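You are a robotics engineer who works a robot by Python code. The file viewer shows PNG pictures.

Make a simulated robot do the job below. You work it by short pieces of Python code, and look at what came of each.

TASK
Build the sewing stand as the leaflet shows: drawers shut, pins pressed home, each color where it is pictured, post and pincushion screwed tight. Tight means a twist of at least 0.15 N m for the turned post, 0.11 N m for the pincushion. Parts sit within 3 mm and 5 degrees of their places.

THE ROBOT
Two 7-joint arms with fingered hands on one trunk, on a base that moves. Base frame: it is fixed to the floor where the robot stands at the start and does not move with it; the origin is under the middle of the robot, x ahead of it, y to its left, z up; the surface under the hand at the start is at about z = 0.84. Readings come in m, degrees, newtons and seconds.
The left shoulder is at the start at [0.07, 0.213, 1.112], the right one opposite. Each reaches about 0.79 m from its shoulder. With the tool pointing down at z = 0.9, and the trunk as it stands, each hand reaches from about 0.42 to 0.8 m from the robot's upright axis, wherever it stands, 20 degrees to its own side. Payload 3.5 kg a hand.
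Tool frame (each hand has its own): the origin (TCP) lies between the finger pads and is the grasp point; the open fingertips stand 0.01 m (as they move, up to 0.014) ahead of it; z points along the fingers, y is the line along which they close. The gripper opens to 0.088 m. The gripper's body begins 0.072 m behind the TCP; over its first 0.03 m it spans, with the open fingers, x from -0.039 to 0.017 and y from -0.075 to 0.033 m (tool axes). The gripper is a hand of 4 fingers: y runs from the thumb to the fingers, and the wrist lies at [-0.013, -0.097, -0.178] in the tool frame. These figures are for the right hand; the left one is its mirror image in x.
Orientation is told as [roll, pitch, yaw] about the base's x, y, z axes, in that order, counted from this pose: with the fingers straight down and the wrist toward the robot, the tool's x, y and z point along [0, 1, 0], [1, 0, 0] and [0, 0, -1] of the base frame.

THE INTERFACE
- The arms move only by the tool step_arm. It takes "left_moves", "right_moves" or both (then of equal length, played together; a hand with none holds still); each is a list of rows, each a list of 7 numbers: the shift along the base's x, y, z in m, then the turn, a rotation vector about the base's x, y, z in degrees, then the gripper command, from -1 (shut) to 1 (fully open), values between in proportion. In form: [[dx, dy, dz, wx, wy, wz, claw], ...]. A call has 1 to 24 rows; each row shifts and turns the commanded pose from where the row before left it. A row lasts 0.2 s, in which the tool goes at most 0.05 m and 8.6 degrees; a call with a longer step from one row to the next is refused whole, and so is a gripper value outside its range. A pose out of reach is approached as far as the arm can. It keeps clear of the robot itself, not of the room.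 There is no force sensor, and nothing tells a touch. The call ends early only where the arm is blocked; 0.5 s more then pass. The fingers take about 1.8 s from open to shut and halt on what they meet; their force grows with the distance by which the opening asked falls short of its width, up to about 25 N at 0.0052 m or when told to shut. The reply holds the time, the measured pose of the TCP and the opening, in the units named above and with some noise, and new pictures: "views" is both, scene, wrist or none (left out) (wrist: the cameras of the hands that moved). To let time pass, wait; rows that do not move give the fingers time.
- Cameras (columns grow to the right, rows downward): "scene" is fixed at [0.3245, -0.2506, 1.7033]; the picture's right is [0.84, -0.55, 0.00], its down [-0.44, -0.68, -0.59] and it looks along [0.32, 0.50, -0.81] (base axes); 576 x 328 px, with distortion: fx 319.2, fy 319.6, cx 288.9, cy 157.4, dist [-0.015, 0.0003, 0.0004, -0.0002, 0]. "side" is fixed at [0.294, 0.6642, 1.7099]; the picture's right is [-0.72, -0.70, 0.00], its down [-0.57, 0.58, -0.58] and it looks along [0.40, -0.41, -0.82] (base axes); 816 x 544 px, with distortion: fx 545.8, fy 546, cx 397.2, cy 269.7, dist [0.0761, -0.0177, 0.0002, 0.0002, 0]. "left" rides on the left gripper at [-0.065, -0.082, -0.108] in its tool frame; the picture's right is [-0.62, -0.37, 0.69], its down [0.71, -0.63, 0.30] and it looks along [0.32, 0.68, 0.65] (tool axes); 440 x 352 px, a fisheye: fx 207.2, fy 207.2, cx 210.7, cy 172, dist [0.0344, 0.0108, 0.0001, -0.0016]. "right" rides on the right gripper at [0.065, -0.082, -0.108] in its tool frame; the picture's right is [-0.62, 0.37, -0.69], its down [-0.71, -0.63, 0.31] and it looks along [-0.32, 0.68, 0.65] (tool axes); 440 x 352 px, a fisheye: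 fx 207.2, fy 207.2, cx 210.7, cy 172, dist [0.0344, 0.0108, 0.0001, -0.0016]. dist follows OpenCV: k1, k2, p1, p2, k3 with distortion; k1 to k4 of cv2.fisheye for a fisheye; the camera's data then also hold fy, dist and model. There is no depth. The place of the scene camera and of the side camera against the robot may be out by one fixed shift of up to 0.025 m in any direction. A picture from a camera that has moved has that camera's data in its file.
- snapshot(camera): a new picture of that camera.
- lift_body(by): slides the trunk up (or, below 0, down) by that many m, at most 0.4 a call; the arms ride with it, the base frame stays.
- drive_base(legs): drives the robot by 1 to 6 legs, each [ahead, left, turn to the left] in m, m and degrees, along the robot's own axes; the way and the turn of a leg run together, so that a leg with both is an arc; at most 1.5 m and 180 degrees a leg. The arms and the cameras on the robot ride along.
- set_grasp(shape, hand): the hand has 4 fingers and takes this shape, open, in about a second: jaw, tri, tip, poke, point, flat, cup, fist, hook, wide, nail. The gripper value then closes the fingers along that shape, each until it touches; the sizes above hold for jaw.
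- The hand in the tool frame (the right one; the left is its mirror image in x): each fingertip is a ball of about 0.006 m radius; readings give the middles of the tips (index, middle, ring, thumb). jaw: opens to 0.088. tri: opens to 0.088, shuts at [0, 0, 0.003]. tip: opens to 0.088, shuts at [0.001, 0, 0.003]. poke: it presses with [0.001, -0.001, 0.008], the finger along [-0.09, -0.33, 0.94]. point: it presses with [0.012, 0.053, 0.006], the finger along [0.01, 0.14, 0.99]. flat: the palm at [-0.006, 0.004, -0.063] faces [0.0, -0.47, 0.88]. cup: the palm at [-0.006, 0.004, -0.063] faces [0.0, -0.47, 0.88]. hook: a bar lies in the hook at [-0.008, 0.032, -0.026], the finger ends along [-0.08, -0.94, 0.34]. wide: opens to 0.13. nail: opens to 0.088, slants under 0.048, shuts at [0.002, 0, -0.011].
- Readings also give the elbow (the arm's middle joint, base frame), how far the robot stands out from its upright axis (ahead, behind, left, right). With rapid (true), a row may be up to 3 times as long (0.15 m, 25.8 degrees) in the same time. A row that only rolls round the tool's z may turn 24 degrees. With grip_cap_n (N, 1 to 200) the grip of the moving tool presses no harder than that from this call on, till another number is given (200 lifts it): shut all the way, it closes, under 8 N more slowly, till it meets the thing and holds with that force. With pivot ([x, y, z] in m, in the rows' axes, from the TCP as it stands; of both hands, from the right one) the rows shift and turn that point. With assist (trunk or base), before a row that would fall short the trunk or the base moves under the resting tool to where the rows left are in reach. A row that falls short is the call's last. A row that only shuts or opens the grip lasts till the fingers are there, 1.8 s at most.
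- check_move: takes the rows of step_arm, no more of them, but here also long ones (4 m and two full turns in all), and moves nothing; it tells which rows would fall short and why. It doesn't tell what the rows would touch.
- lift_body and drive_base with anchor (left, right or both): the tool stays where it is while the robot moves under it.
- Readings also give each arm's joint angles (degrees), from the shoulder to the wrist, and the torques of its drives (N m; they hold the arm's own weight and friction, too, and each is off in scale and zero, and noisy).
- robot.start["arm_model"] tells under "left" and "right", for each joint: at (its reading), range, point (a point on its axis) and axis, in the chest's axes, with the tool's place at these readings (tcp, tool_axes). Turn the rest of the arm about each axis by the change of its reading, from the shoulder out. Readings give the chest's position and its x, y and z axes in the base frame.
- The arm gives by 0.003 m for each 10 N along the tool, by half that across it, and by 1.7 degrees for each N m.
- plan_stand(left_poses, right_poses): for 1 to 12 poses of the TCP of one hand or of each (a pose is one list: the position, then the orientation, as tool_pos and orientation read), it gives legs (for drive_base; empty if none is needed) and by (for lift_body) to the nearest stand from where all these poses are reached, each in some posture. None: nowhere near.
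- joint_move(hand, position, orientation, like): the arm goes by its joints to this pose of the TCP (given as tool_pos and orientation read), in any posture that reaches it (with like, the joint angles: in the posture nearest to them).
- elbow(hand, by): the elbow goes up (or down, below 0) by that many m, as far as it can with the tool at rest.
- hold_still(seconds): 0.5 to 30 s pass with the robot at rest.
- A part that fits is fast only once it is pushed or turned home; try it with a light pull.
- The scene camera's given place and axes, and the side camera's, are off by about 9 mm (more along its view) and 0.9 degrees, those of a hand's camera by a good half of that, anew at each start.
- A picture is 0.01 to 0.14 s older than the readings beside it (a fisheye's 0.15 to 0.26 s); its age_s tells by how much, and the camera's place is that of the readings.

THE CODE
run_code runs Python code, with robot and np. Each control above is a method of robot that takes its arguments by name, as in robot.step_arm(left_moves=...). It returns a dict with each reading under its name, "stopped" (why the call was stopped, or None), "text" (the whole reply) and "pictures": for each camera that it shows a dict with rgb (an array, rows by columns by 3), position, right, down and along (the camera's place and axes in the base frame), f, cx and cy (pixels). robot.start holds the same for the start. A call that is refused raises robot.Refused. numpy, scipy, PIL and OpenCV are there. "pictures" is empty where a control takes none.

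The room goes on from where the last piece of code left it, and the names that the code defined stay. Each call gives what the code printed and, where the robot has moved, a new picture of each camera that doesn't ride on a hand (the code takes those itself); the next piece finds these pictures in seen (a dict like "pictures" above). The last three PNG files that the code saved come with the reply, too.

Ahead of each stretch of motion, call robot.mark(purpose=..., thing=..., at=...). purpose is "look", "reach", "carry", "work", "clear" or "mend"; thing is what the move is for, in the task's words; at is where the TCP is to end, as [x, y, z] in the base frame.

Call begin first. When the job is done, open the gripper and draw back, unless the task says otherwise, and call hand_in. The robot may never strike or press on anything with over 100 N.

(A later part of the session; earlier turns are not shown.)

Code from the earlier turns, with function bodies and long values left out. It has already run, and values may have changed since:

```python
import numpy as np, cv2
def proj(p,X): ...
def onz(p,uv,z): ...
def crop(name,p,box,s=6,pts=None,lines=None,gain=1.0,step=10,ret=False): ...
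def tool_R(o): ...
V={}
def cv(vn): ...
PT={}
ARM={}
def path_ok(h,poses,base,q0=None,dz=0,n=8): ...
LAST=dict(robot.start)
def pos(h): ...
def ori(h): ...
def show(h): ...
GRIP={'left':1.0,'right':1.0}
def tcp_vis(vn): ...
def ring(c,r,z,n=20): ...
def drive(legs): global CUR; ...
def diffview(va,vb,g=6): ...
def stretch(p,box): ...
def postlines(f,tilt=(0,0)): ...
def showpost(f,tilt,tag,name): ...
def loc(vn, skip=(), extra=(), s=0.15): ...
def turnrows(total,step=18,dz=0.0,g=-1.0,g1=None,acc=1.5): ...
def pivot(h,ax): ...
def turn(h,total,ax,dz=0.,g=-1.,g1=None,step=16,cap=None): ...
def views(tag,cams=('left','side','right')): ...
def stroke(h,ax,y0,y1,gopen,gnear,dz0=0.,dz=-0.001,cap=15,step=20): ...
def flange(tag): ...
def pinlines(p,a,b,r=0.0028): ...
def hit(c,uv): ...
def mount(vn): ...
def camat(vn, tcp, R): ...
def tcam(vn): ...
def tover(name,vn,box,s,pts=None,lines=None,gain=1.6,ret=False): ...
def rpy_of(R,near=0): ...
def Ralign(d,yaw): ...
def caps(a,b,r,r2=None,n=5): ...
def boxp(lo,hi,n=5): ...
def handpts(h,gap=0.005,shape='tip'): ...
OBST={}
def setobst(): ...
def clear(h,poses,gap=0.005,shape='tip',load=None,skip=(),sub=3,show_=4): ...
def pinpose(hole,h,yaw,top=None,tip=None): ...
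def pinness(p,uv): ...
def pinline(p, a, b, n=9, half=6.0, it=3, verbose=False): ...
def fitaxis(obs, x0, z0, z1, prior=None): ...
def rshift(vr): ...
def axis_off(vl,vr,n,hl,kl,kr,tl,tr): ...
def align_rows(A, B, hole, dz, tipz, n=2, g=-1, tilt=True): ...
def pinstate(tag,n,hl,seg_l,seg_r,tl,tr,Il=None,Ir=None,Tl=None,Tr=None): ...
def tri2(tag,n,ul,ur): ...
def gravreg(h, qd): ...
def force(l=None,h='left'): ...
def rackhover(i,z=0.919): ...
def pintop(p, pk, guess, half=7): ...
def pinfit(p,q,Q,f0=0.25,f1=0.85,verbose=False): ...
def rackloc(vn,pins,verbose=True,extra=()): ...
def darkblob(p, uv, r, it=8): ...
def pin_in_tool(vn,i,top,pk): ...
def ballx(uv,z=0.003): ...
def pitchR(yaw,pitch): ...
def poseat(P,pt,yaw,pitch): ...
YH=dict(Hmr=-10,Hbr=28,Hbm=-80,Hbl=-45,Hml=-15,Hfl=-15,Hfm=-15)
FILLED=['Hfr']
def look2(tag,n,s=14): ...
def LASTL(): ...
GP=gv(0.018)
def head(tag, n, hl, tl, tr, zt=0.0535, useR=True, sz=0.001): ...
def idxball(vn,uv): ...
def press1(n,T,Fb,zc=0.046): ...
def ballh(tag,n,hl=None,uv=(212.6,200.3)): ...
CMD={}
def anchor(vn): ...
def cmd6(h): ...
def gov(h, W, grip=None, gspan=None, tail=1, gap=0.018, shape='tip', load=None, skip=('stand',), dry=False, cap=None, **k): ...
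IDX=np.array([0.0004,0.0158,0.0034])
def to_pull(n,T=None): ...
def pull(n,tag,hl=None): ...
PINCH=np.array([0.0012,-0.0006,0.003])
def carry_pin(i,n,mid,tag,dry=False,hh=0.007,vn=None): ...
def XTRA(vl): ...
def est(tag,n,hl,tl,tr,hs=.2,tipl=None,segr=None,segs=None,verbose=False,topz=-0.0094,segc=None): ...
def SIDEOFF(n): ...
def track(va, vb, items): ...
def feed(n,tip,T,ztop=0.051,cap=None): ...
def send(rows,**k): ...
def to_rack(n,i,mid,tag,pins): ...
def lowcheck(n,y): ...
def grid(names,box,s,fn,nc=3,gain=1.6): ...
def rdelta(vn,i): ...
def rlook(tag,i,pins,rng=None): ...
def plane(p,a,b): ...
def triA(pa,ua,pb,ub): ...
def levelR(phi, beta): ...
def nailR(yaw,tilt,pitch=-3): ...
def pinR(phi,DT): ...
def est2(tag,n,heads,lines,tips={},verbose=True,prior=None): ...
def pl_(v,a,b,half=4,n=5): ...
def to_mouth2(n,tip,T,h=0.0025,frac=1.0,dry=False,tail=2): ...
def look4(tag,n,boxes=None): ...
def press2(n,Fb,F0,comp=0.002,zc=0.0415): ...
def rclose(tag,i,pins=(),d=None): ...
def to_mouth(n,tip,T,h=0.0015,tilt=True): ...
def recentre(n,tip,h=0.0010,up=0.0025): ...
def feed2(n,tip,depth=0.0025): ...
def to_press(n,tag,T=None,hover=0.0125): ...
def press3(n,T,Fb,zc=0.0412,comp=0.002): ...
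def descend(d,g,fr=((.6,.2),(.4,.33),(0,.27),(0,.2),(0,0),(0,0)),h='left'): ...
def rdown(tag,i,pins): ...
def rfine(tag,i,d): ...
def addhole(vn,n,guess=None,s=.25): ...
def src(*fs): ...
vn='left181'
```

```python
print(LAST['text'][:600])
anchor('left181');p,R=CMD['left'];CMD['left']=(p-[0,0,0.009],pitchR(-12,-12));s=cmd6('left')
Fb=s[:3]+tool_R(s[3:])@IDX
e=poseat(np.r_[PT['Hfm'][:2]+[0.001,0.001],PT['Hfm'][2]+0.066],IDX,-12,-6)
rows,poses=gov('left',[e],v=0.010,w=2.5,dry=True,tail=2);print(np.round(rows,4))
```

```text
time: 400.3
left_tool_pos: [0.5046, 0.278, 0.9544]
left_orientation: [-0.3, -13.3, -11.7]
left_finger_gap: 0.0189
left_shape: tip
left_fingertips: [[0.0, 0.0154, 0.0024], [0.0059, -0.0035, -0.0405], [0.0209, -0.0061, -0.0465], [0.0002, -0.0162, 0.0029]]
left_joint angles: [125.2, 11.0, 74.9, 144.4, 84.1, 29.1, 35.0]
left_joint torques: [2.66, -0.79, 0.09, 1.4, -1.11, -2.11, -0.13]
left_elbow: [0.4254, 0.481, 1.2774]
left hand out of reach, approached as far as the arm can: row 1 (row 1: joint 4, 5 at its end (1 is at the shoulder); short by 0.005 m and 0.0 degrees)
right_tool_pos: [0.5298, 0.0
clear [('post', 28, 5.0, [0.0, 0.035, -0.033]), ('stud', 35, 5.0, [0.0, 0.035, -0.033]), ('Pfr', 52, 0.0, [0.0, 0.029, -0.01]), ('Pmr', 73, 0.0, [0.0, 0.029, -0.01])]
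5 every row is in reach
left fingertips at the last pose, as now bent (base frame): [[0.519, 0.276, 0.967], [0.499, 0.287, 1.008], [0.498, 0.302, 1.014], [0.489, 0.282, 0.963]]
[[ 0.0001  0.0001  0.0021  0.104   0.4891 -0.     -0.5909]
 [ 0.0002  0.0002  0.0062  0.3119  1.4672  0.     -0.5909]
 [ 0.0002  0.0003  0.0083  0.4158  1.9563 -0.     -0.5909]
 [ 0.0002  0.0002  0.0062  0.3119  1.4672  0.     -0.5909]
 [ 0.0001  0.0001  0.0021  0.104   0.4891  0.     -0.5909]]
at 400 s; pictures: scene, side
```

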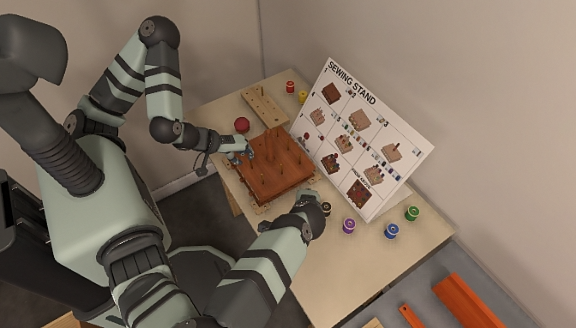

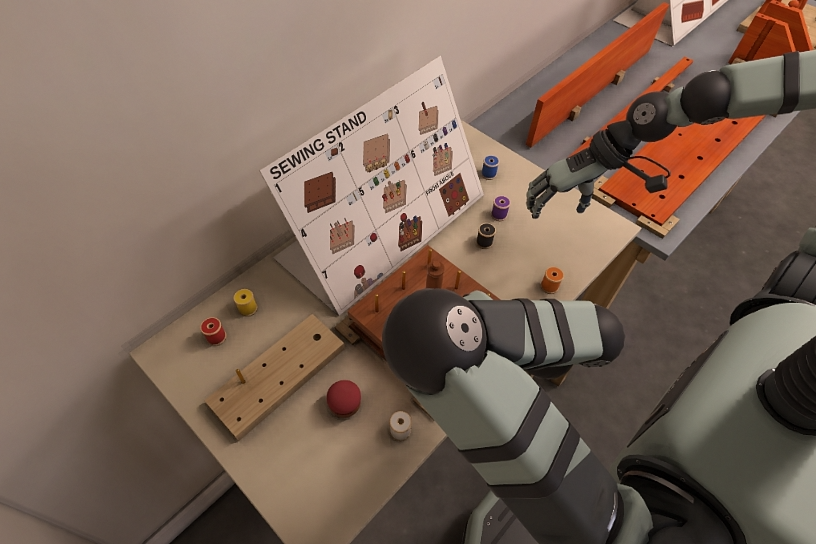

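```python
robot.mark(purpose='work',thing='pin (light pull)',at=[0.521,0.276,0.941])
gov('left',[e],v=0.010,w=2.5,tail=2);print(force()[0])
look2(182,'Hfm');addhole('left182','Hfl')
crop('b.png',V['left182'],(195,185,285,245),12,gain=1.8,pts=proj(cv('left182'),[PT['Hfm'],PT['Hfm']+[0,0,0.047]]))
```

```text
clear [('post', 28, 5.0, [0.0, 0.035, -0.033]), ('stud', 35, 5.0, [0.0, 0.035, -0.033]), ('Pfr', 52, 0.0, [0.0, 0.029, -0.01]), ('Pmr', 73, 0.0, [0.0, 0.029, -0.01])]
left t 401.8 pos [0.5051 0.2785 0.9684] ori [  0.   -5.8 -11.9] gap 0.0194 q [133.6, 15.7, 72.2, 139.6, 70.4, 16.7, 21.9] stop None chest [0.1128, 0.2395, 1.1127]
[-0.  -0.1 -0.6]
loc left182 1 holes [ 2.9  0.6 -0.4] [-0.02  0.05 -0.02] max res px 0.04
Hfl [221.9 263.6] [221.8 263.6]
at 402 s; pictures: scene, side, a.png, b.png
```

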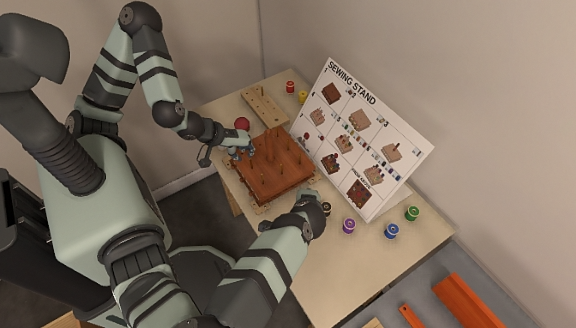

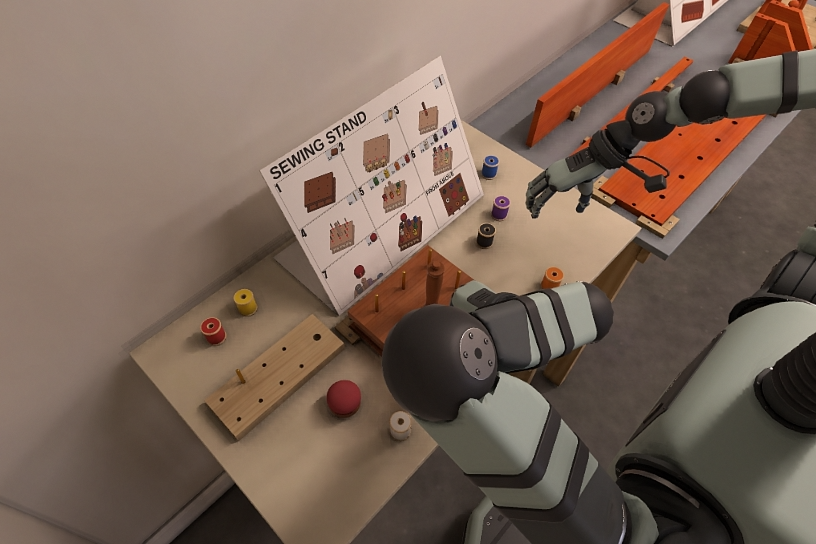

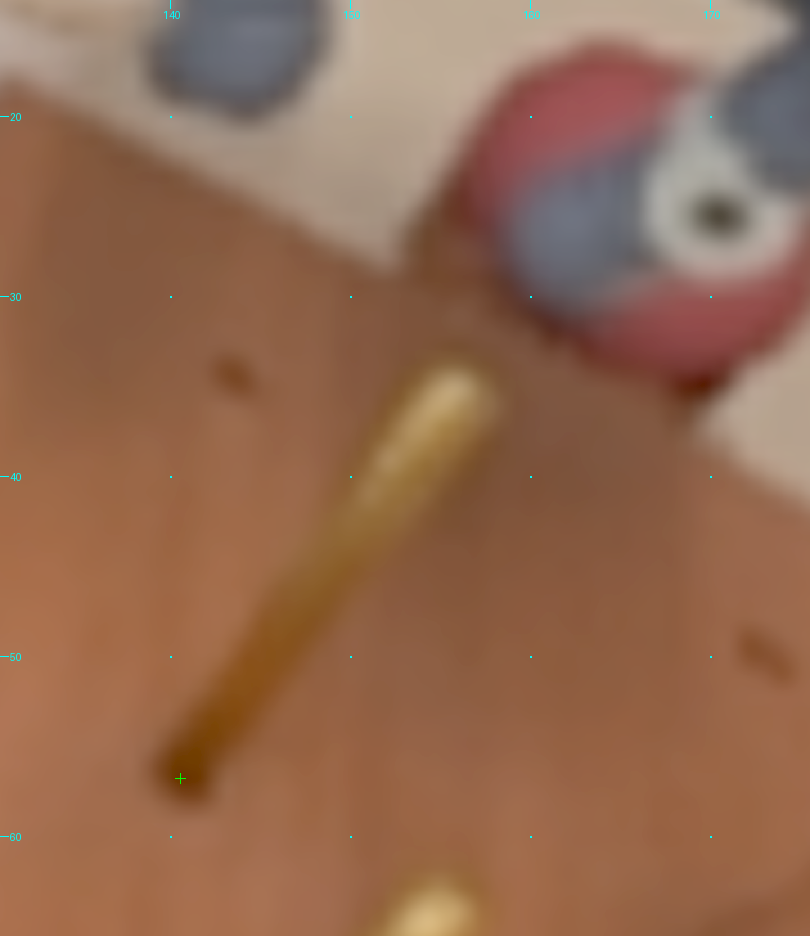

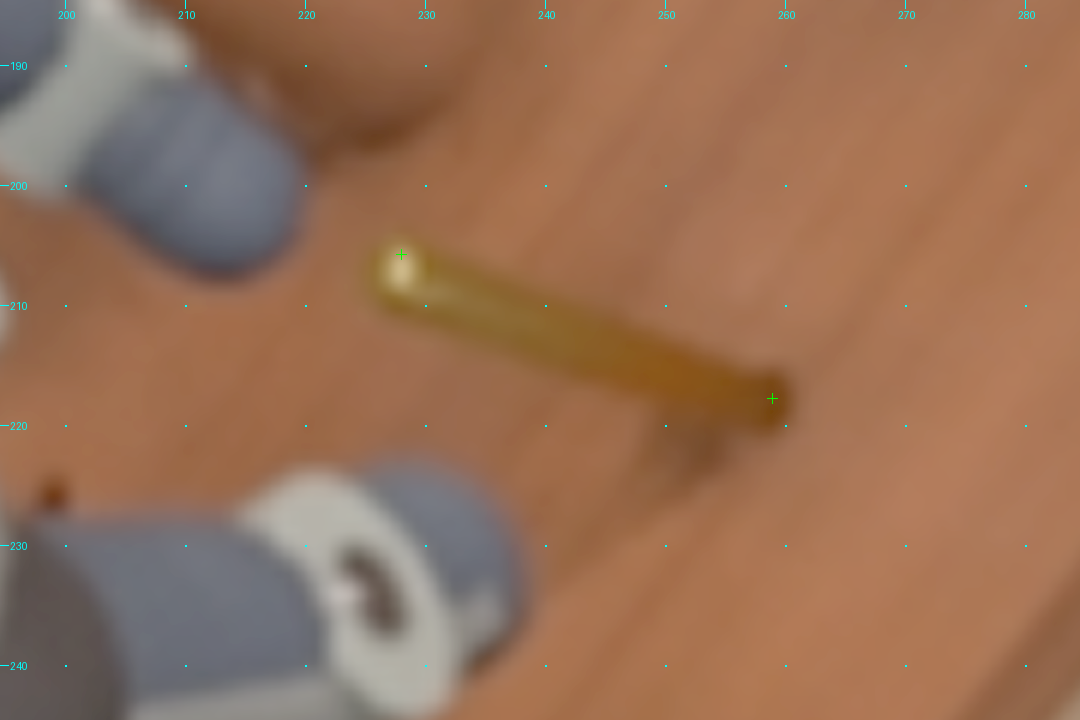

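```python
vn='left182'
T=head(182,'Hfm',(258.2,218.0),(228.2,207.3),(155.7,35.9),zt=0.047,sz=0.002);anchor(vn)
G=np.r_[PT['Hfm'][:2]+(T-PT['Hfm'])[:2]*0.77,PT['Hfm'][2]+0.037];s=cmd6('left');e=poseat(G,PINCH,-12,-4.5)
gov('left',[np.r_[e[:2],s[2]-0.004,e[3:]],e],v=0.012,w=4,rad=0.007,acc=1.5,tail=2)
views(183,('left',));loc('left183',skip=('Hc','Hfm',*FILLED));print((tool_R(V['left183']['ori']).T@(G-tcp_vis('left183'))*1000).round(1))
crop('b.png',V['left183'],(195,185,275,245),12,gain=1.8)
```

```text
loc left182 3 holes [ 3.   0.2 -1.2] [-0.01  0.05  0.  ] max res px 0.23
head [-1.2  0.5 47. ] res [-0.  -0.  -0.1  0.  -0. ] in tool [ 0.8 13.2 21.9]
clear [('post', 14, 3.0, [0.0, 0.035, -0.033]), ('stud', 21, 3.0, [0.0, 0.035, -0.033]), ('Pfr', 52, 4.0, [0.0, 0.022, -0.004]), ('Pmr', 59, 5.0, [0.0, 0.032, -0.022])]
left t 403.5 pos [0.5192 0.2757 0.9413] ori [  0.1  -4.6 -11.9] gap 0.0195 q [128.6, 14.8, 68.2, 135.9, 68.3, 21.5, 18.0] stop None chest [0.1127, 0.2394, 1.1127]
loc left183 1 holes [ 1.4 -0.2  0.1] [ 0.01  0.03 -0.01] max res px 0.02
[-2.1  0.1  2.5]
at 404 s; pictures: scene, side, b.png
```

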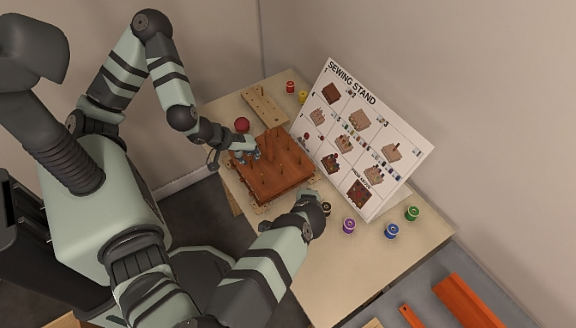

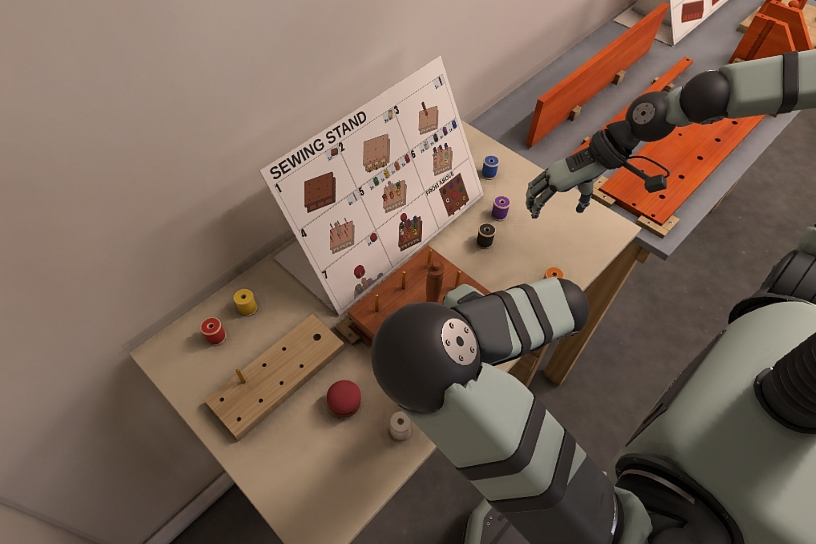

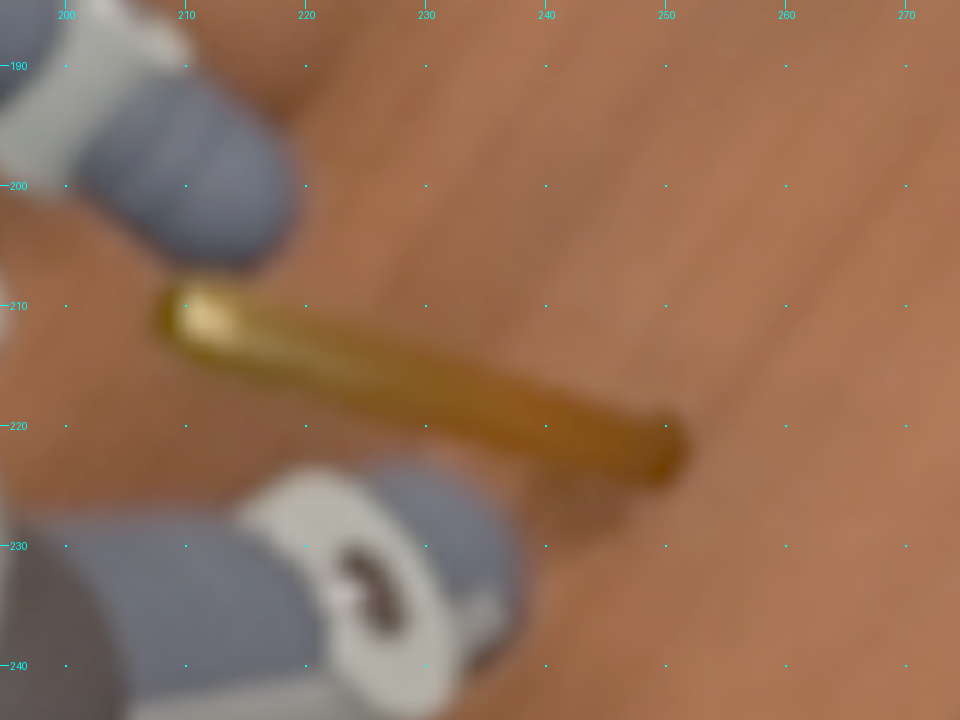

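```python
vn='left183';addhole(vn,'Hfl');loc(vn,skip=('Hc','Hfm',*FILLED),extra=[(PT['Hfm'],np.array([249.3,222.0]),.3)]+XTRA(vn))
R=tool_R(V[vn]['ori']);print((R.T@(G-tcp_vis(vn))*1000).round(1),proj(cv(vn),[T,tcp_vis(vn)+R@PINCH]).round(1), ((onz(cv(vn),np.array([211.3,211.4]),PT['Hfm'][2]+0.047)-PT['Hfm'])*1000).round(1))
print(cmd6('left').round(4),tcp_vis(vn).round(4))
```

```text
Hfl [208.8 272.9] [208.8 273. ]
loc left183 3 holes [ 1.5 -0.7 -0.9] [0.01 0.03 0.02] max res px 0.28
[-1.4  0.5  3.2] [[212.  210.9]
 [219.8 216.1]] [-1.   1.2 47. ]
[  0.5184   0.2737   0.9407   0.      -4.5    -12.    ] [0.5182 0.2759 0.9408]
at 404 s; pictures: none, as the robot has not moved
```

```python
send({'left':[[0,-0.002,0,0,0,0,GP]]});pull('Hfm',184)
```

```text
left t 405.6 pos [0.5204 0.2739 0.9409] ori [  0.   -4.6 -11.9] gap 0.0042 q [128.6, 14.3, 68.3, 135.5, 68.3, 21.3, 18.1] stop None chest [0.1127, 0.2393, 1.1127]
   tips [[-0.0007, 0.0077, 0.0035], [0.0071, -0.0029, -0.0423], [0.0215, -0.0059, -0.0487], [-0.0003, -0.0072, 0.0022]]
pull [ 0.9 -1.3 -3.4] [[-0.0007, 0.0077, 0.0035], [0.0074, -0.0031, -0.0443], [0.0212, -0.0066, -0.0497], [-0.0003, -0.0054, 0.0013]]
at 407 s; pictures: scene, side, b.png, a.png
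```

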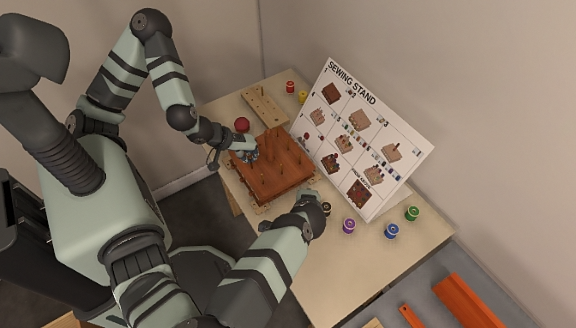

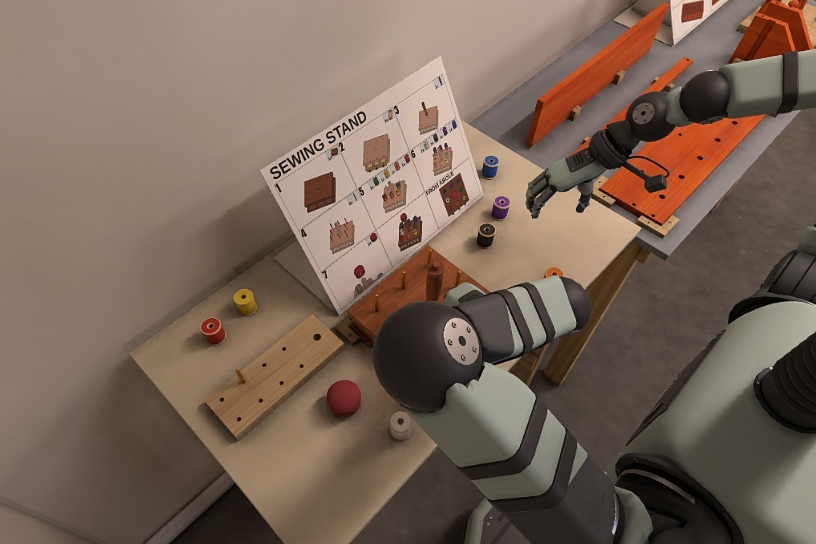

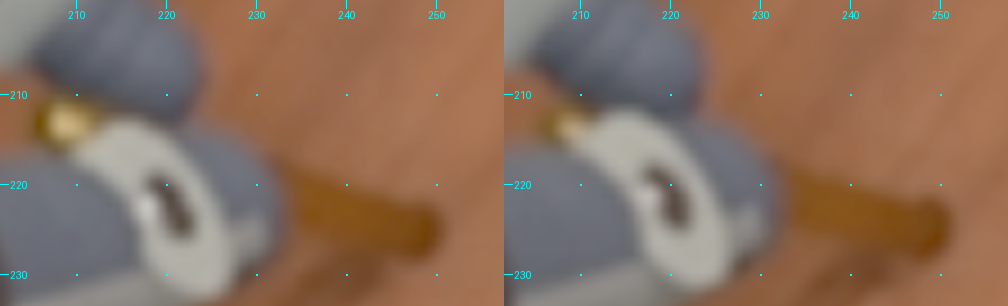

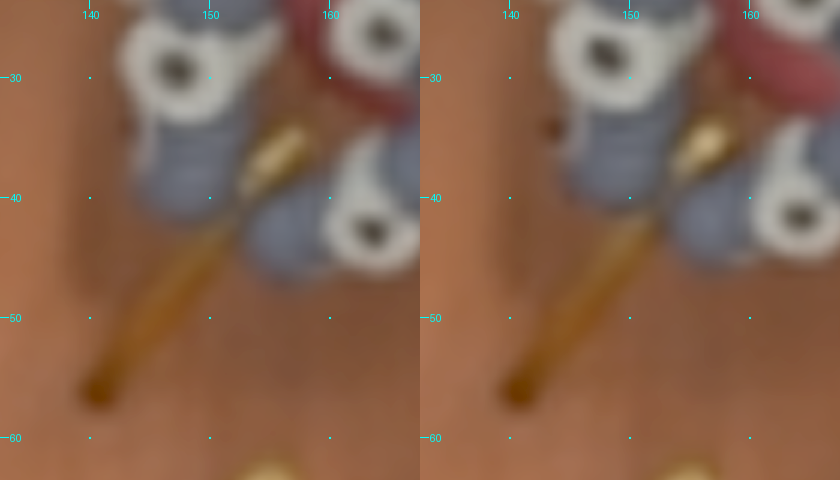

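```python
to_rack('Hfm',2,[(0.53,0.38,0.995,.1),(0.67,0.50,0.985,.8)],186,[])
```

```text
clear [('post', 12, 2.3, [0.0, 0.035, -0.033]), ('stud', 20, 2.3, [0.0, 0.035, -0.033]), ('Pfr', 50, 0.0, [0.0, 0.021, -0.004]), ('Pmr', 59, 0.0, [0.0, 0.03, -0.016])]
left t 411.9 pos [0.7271 0.5767 0.9203] ori [ 0.2 -4.5 -0.2] gap 0.0171 q [116.9, 53.0, 55.4, 87.5, 43.2, 7.1, -55.8] stop None chest [0.1137, 0.2422, 1.1107]
rackloc [ 1.1 -0.1 -3.1] [-0.04  0.08 -0.1 ] sd [0.28 0.27 0.21] {'q8': [-0.0, -0.0], 'q7': [-0.2, -0.1], 'q6': [-0.1, -0.0], 'q5': [0.0, 0.1], 'q1': [1.0, 0.2], 'q4': [0.0, -0.1], 'q3': [-0.2, 0.0], 'big': [0.4, 0.0]} vis [0.7247 0.5755 0.9223] read [0.7271 0.5767 0.9203]
at 412 s; pictures: scene, side, a.png
```

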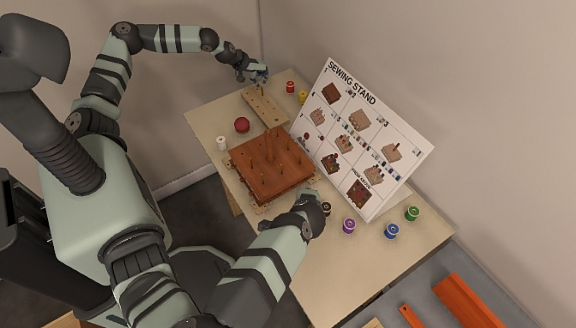

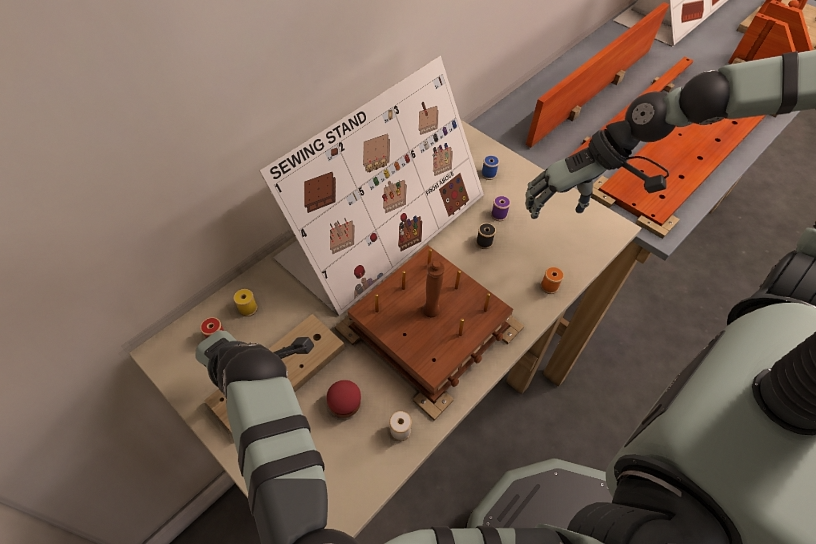

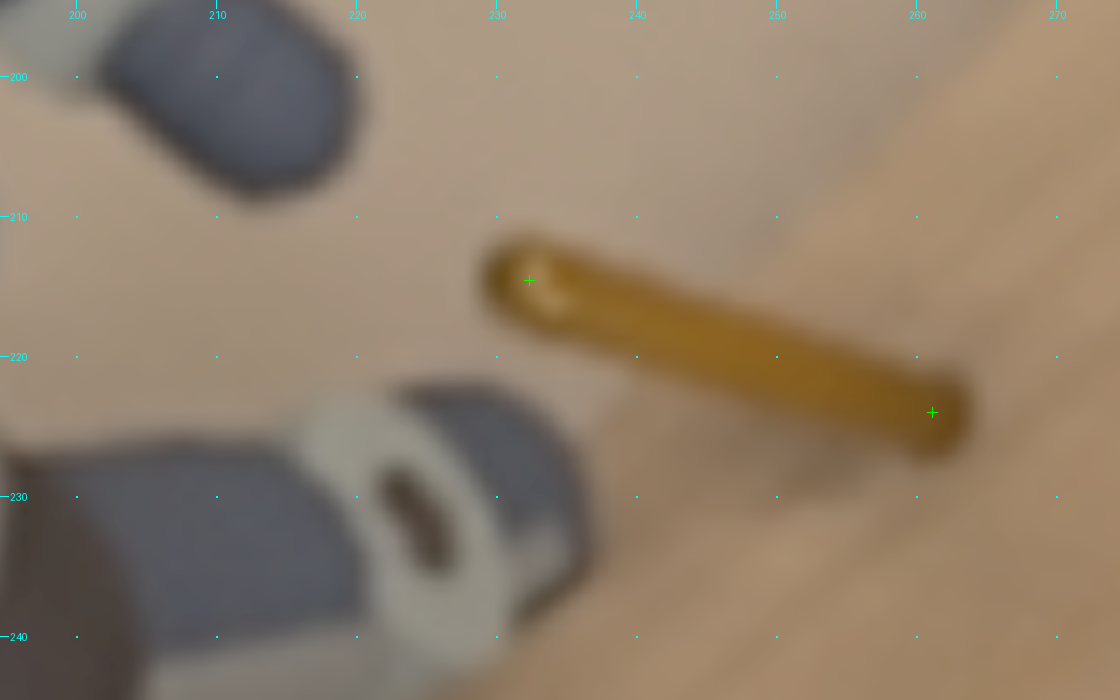

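```python
d=rdown(186,2,[])
```

```text
pin in tool [-2.05  0.67 28.46]
[  2.9  -2.7 -23.1]
left t 413.2 pos [0.7309 0.5718 0.8977] ori [ 0.2 -4.5 -0.2] gap 0.0171 q [113.7, 52.0, 54.5, 86.9, 39.8, 8.6, -55.5] stop None chest [0.1138, 0.2421, 1.1107]
rackloc [ 0.4 -0.3 -4.8] [-0.03  0.01 -0.09] sd [0.22 0.23 0.16] {'q8': [-0.0, -0.1], 'q7': [-0.1, -0.1], 'q6': [-0.1, -0.1], 'q5': [0.3, 0.1], 'q1': [-0.1, 0.1], 'q4': [0.0, 0.1], 'q3': [-0.1, 0.1], 'big': [0.3, -0.0]} vis [0.7284 0.5698 0.8999] read [0.7309 0.5718 0.8977]
pin in tool [ 3.8  -1.31  5.86]
lean [ 0.2 -0.1  0. ]
[-0.7  3.1 -2.9]
at 413 s; pictures: scene, side, a.png
```

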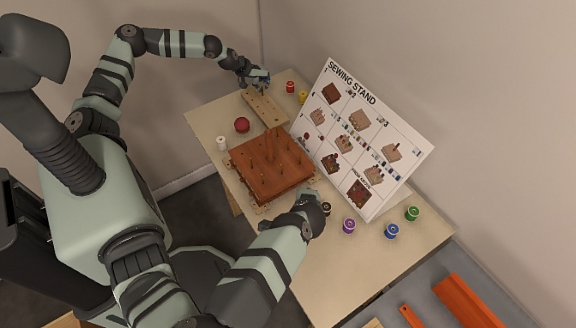

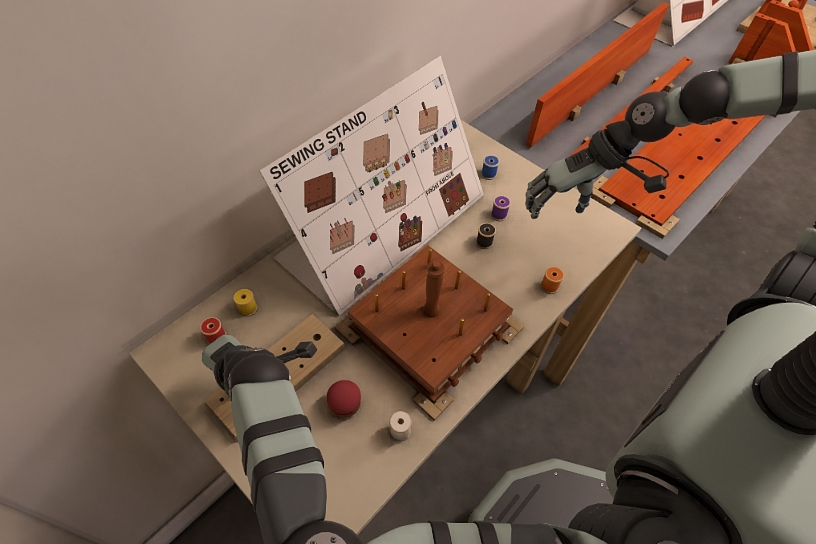

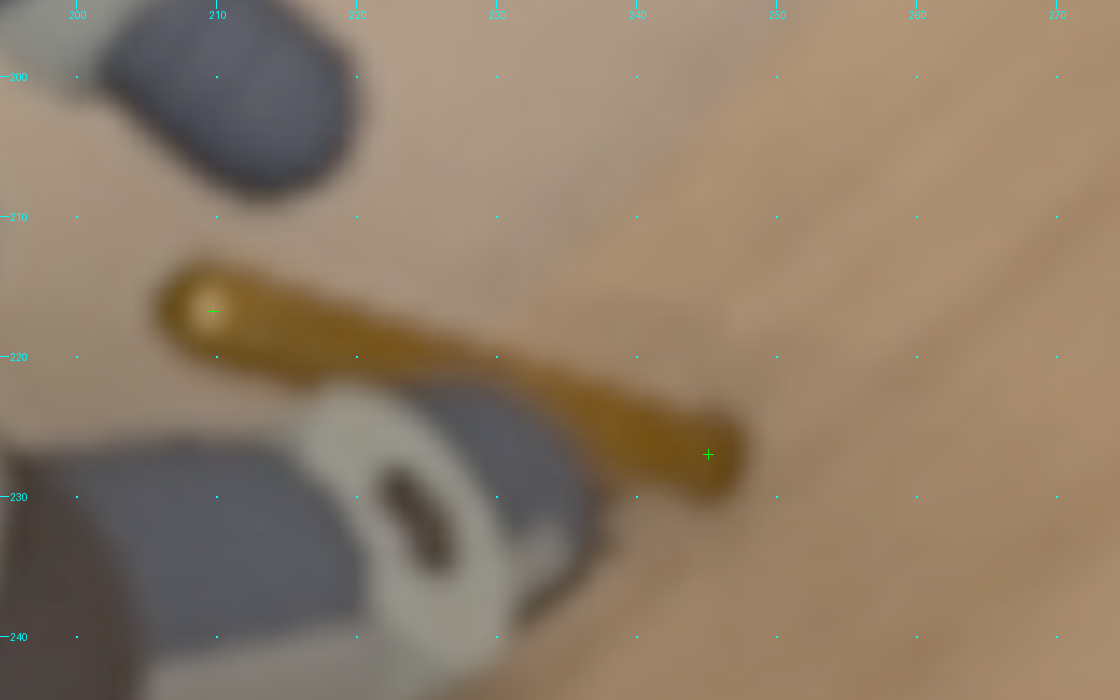

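```python
rfine(188,2,d*[1,0.8,1])
```

```text
rackloc [ 0.3 -0.8 -3.8] [ 0.   -0.03 -0.01] sd [0.22 0.22 0.17] {'q8': [-0.1, -0.1], 'q7': [-0.0, -0.0], 'q6': [0.1, -0.1], 'q5': [0.3, 0.2], 'q1': [-0.7, -0.5], 'q4': [0.0, 0.1], 'q3': [-0.0, 0.3], 'big': [0.2, -0.1]} vis [0.7282 0.5722 0.8962] read [0.7305 0.5738 0.893 ]
pin in tool [ 1.41 -0.77  2.12]
lean [0.1 0.3 0. ] left over [-0.6  0.9  0.8]
at 414 s; pictures: scene, side, a.png
```

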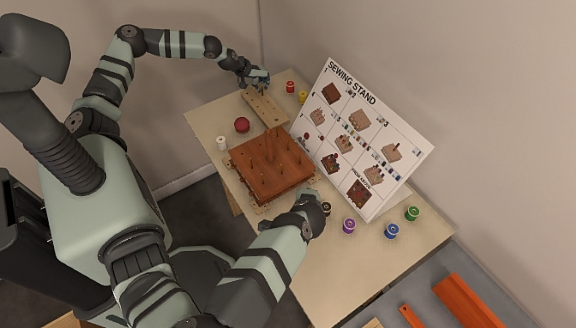

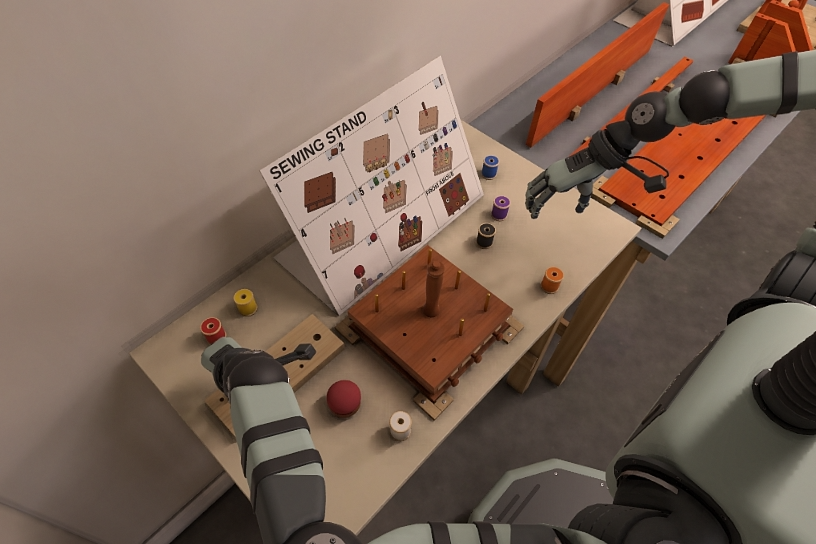

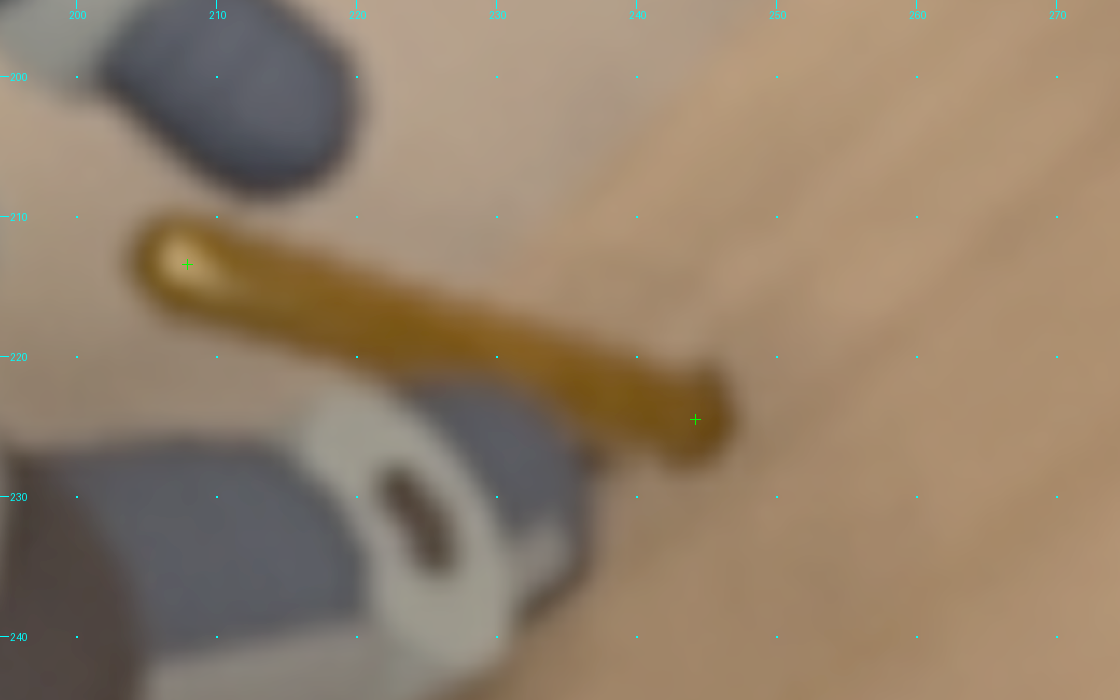

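```python
g=GRIP['left'];send({'left':[[-0.0009,0.0009,0.0013,0,0,0,g],[0,0,0,0,0,0,g],[0,0,0,0,0,0,g]]})
def rclose(tag,i,tol=0.0006):
    rlook(tag,i,[]);d=rdelta('left%d'%tag,i)
    p=cv('left%d'%tag);pk,top,con=pinfit(p,PT['q%d'%i],PT['Q%d'%i],0.25,0.85);lean=(onz(p,top+[-0.6,-0.15],0.9051)-PT['Q%d'%i]);d=d+lean*0.7;print('lean',(lean*1000).round(1),'left over',(d*1000).round(1))
    if abs(d[1])<tol and abs(d[0])<0.0015:
        anchor('left%d'%tag);send({'left':[[0,0,0,0,0,0,-1],[0,0,0,0,0,0,-1]]},grip_cap_n=3);show('left');print(LAST['left_fingertips'])
        views(tag+1,('left',));rackloc('left%d'%(tag+1),[])
        grid(['left119','left%d'%(tag+1),'left155','left110'],(198,196,250,232),13,'a.png',nc=2)
rclose(189,2)
```

```text
rackloc [ 0.7 -0.2 -3.6] [ 0.03 -0.02  0.01] sd [0.22 0.22 0.17] {'q8': [-0.1, -0.1], 'q7': [-0.1, -0.0], 'q6': [0.1, -0.1], 'q5': [0.3, 0.2], 'q1': [-0.7, -0.9], 'q4': [0.0, 0.1], 'q3': [-0.1, 0.2], 'big': [0.2, -0.1]} vis [0.727  0.5723 0.8975] read [0.7301 0.5736 0.8962]
pin in tool [1.25 0.25 3.5 ]
lean [-0.1  0.   0. ] left over [ 0.4  0.6 -0.5]
left t 416.3 pos [0.73   0.5745 0.8963] ori [ 0.2 -4.5 -0.2] gap 0.0011 q [113.7, 52.5, 54.2, 87.0, 39.4, 8.6, -55.9] stop None chest [0.1137, 0.2421, 1.1107]
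[[-0.0019, 0.0081, 0.0039], [0.0069, -0.003, -0.0445], [0.021, -0.006, -0.0495], [0.0001, -0.0061, 0.0034]]
rackloc [ 1.3 -0.1 -2.8] [-0.04  0.05 -0.08] sd [0.23 0.22 0.16] {'q8': [-0.1, -0.0], 'q7': [-0.1, -0.1], 'q6': [-0.1, -0.2], 'q5': [0.1, 0.1], 'q1': [0.1, 0.5], 'q4': [0.0, -0.0], 'q3': [-0.1, 0.0], 'big': [0.5, -0.0]} vis [0.7277 0.5733 0.8973] read [0.73   0.5745 0.8963]
at 416 s; pictures: scene, side, a.png
```

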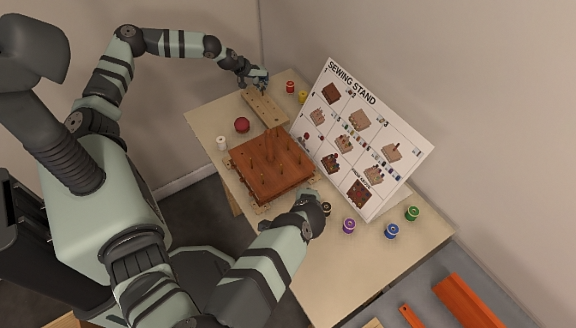

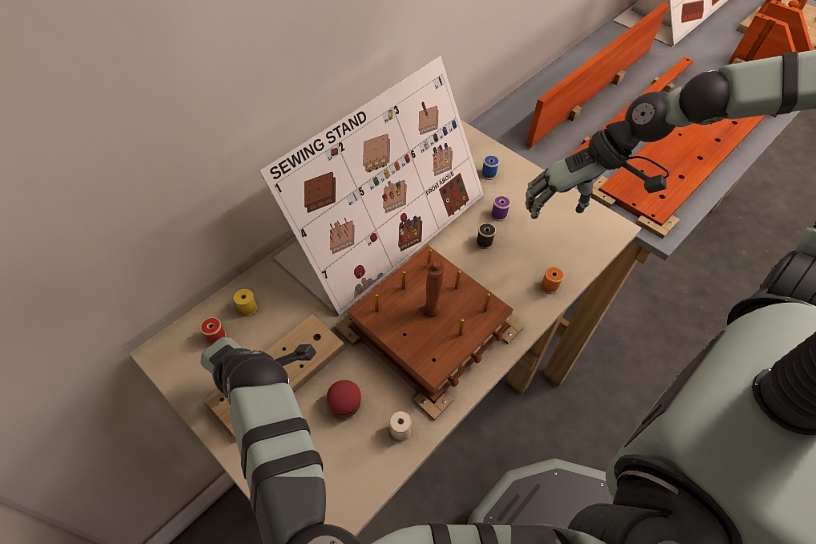

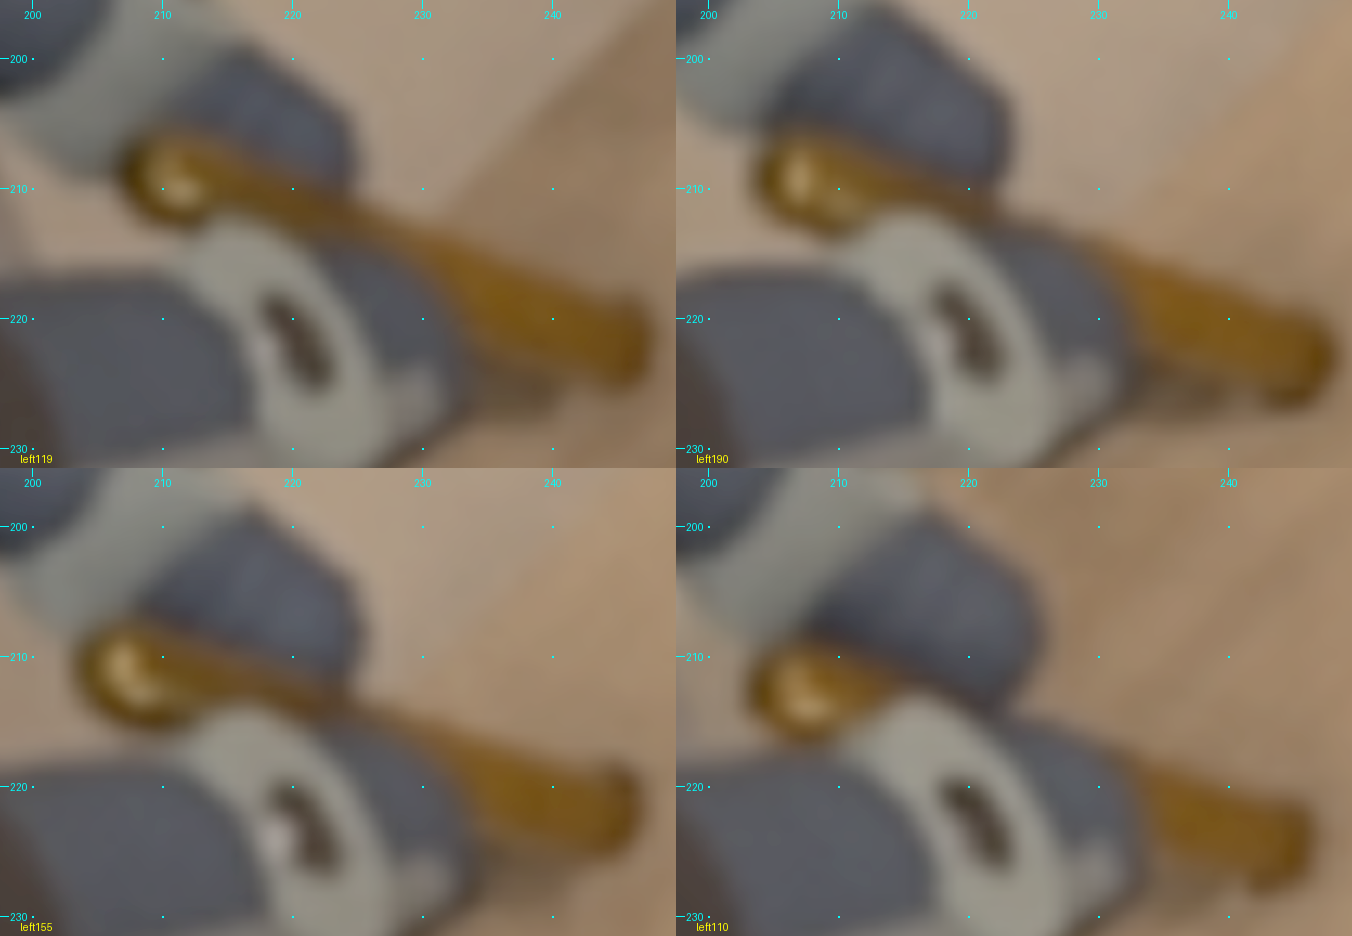

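```python
q=LAST['left_joint angles'];base=LAST['robot x, y, heading']
print(np.degrees(ARM['left']['lo']).round(),np.degrees(ARM['left']['hi']).round())
n='Hfl'
for yaw in(-15,-45,-60,-75):
    a=poseat(PT[n]+[0,0,0.052],PINCH,yaw,0);b=poseat(PT[n]+[0,0,0.067],IDX,yaw,-12);c=poseat(PT[n]+[0,0,0.041],IDX,yaw,-12)
    print(yaw,path_ok('left',[np.r_[pos('left'),ori('left')],np.r_[0.62,0.46,0.985,0,0,yaw*.5],a,b,c],base,q0=q)[2:])
    clear('left',[a,b,c,poseat(PT[n]+[0,0,0.037],PINCH,yaw,-4.5)],gap=0.018,skip=('stand',))
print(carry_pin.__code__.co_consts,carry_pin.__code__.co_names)
```

```text
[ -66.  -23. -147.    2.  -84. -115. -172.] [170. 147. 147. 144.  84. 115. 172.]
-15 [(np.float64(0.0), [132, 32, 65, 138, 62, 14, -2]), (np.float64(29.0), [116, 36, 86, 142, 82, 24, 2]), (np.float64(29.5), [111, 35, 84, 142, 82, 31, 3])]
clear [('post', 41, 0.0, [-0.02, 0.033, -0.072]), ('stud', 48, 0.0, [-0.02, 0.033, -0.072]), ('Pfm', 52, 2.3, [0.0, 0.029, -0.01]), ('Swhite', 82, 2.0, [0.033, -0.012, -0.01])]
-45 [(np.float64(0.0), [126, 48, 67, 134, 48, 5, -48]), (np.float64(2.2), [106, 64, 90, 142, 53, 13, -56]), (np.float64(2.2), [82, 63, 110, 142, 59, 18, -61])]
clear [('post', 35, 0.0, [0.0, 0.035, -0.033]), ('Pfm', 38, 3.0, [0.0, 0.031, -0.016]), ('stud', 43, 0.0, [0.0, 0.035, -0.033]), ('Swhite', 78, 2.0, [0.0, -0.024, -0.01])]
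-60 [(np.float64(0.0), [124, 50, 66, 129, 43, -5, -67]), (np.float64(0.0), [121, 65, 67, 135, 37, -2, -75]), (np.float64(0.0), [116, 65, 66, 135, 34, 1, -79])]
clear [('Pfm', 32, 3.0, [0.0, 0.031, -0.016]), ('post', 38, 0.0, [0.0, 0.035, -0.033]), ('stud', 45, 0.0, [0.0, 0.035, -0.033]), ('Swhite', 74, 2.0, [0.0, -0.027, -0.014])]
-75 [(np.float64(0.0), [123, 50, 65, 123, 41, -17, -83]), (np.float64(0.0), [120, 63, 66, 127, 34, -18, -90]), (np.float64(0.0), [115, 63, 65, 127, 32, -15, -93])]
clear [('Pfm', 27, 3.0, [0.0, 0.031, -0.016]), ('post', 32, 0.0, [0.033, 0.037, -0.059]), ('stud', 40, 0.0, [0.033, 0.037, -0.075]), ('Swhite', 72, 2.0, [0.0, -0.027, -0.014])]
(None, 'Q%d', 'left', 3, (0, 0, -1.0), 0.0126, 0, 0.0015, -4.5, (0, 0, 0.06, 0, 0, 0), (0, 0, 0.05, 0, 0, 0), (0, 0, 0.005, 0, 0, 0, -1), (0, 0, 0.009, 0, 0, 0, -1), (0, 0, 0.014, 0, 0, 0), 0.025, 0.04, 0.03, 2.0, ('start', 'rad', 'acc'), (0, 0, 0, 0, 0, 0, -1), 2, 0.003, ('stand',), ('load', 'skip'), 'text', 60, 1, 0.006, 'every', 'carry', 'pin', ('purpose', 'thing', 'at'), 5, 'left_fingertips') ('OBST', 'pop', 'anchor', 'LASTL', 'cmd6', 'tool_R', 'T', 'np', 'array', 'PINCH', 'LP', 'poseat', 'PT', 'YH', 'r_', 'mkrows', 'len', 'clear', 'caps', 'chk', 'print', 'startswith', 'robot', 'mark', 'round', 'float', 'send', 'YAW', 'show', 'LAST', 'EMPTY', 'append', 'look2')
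at 416 s; pictures: none, as the robot has not moved
```

```python
YH['Hfl']=-60
carry_pin(2,'Hfl',[(0.66,0.50,0.985,.25),(0.555,0.40,0.99,.85)],191,dry=True,vn='left190')
```

```text
clear [('Pfm', 40, 13.0, [0.0, 0.024, -0.01]), ('post', 42, 12.0, [0.025, 0.037, -0.01]), ('cushion', 44, 6.3, [0.001, -0.004, 0.048]), ('stud', 49, 12.0, [0.025, 0.037, -0.01])]
17 every row is in reach
left fingertips at the last pose, as n
every row is in reach
left fingertips at the last pose, as now bent (base frame): [[0.525, 0.336, 0.951], [0.524, 0.353, 0.998], [0.535, 0.363, 1.003], [0.519, 0.348, 0.951]]
at 416 s; pictures: scene, side
```

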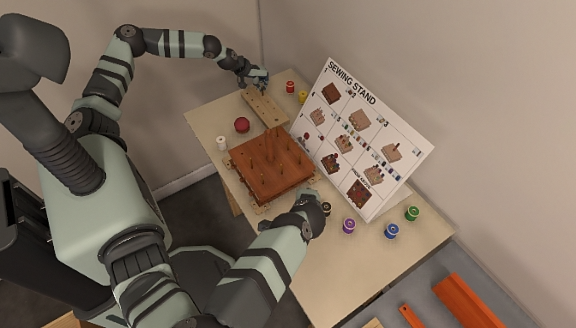

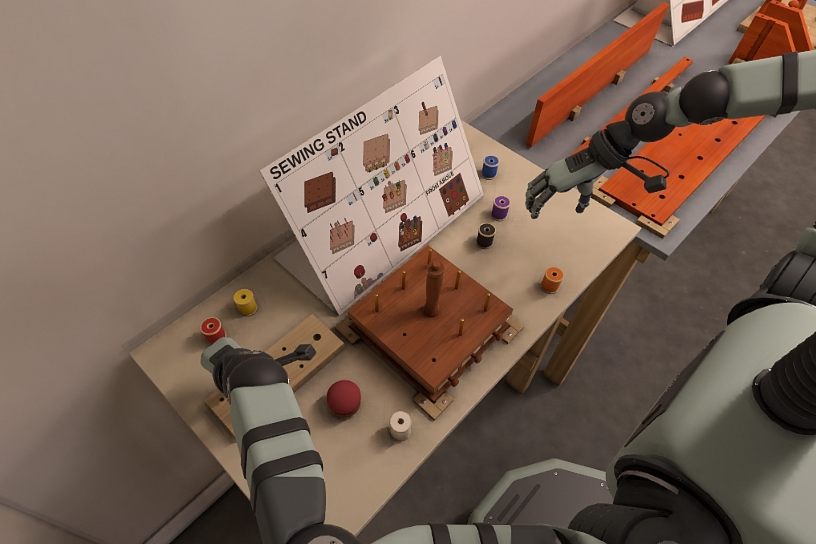

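```python
OBST.setdefault('Q2',(np.array([0.7268,0.5724]),0.003,0.91))
carry_pin(2,'Hfl',[(0.66,0.50,0.985,.25),(0.555,0.40,0.99,.85)],191,vn='left190')
```

```text
clear [('Pfm', 40, 13.0, [0.0, 0.024, -0.01]), ('post', 42, 12.0, [0.025, 0.037, -0.01]), ('cushion', 44, 6.3, [0.001, -0.004, 0.048]), ('stud', 49, 12.0, [0.025, 0.037, -0.01])]
17 every row is in reach
left fingertips at the last pose, as n
left t 420.0 pos [0.5204 0.3436 0.9543] ori [ -0.6  -4.6 -59.7] gap 0.0008 q [124.6, 55.7, 63.4, 131.1, 39.0, -4.1, -69.7] stop None chest [0.1132, 0.2417, 1.1111]
[[-0.0019, 0.0081, 0.0039], [0.0075, -0.0033, -0.0457], [0.021, -0.006, -0.0495], [0.0001, -0.0061, 0.0034]]
no holes in left191
at 420 s; pictures: scene, side, b.png, a.png
```

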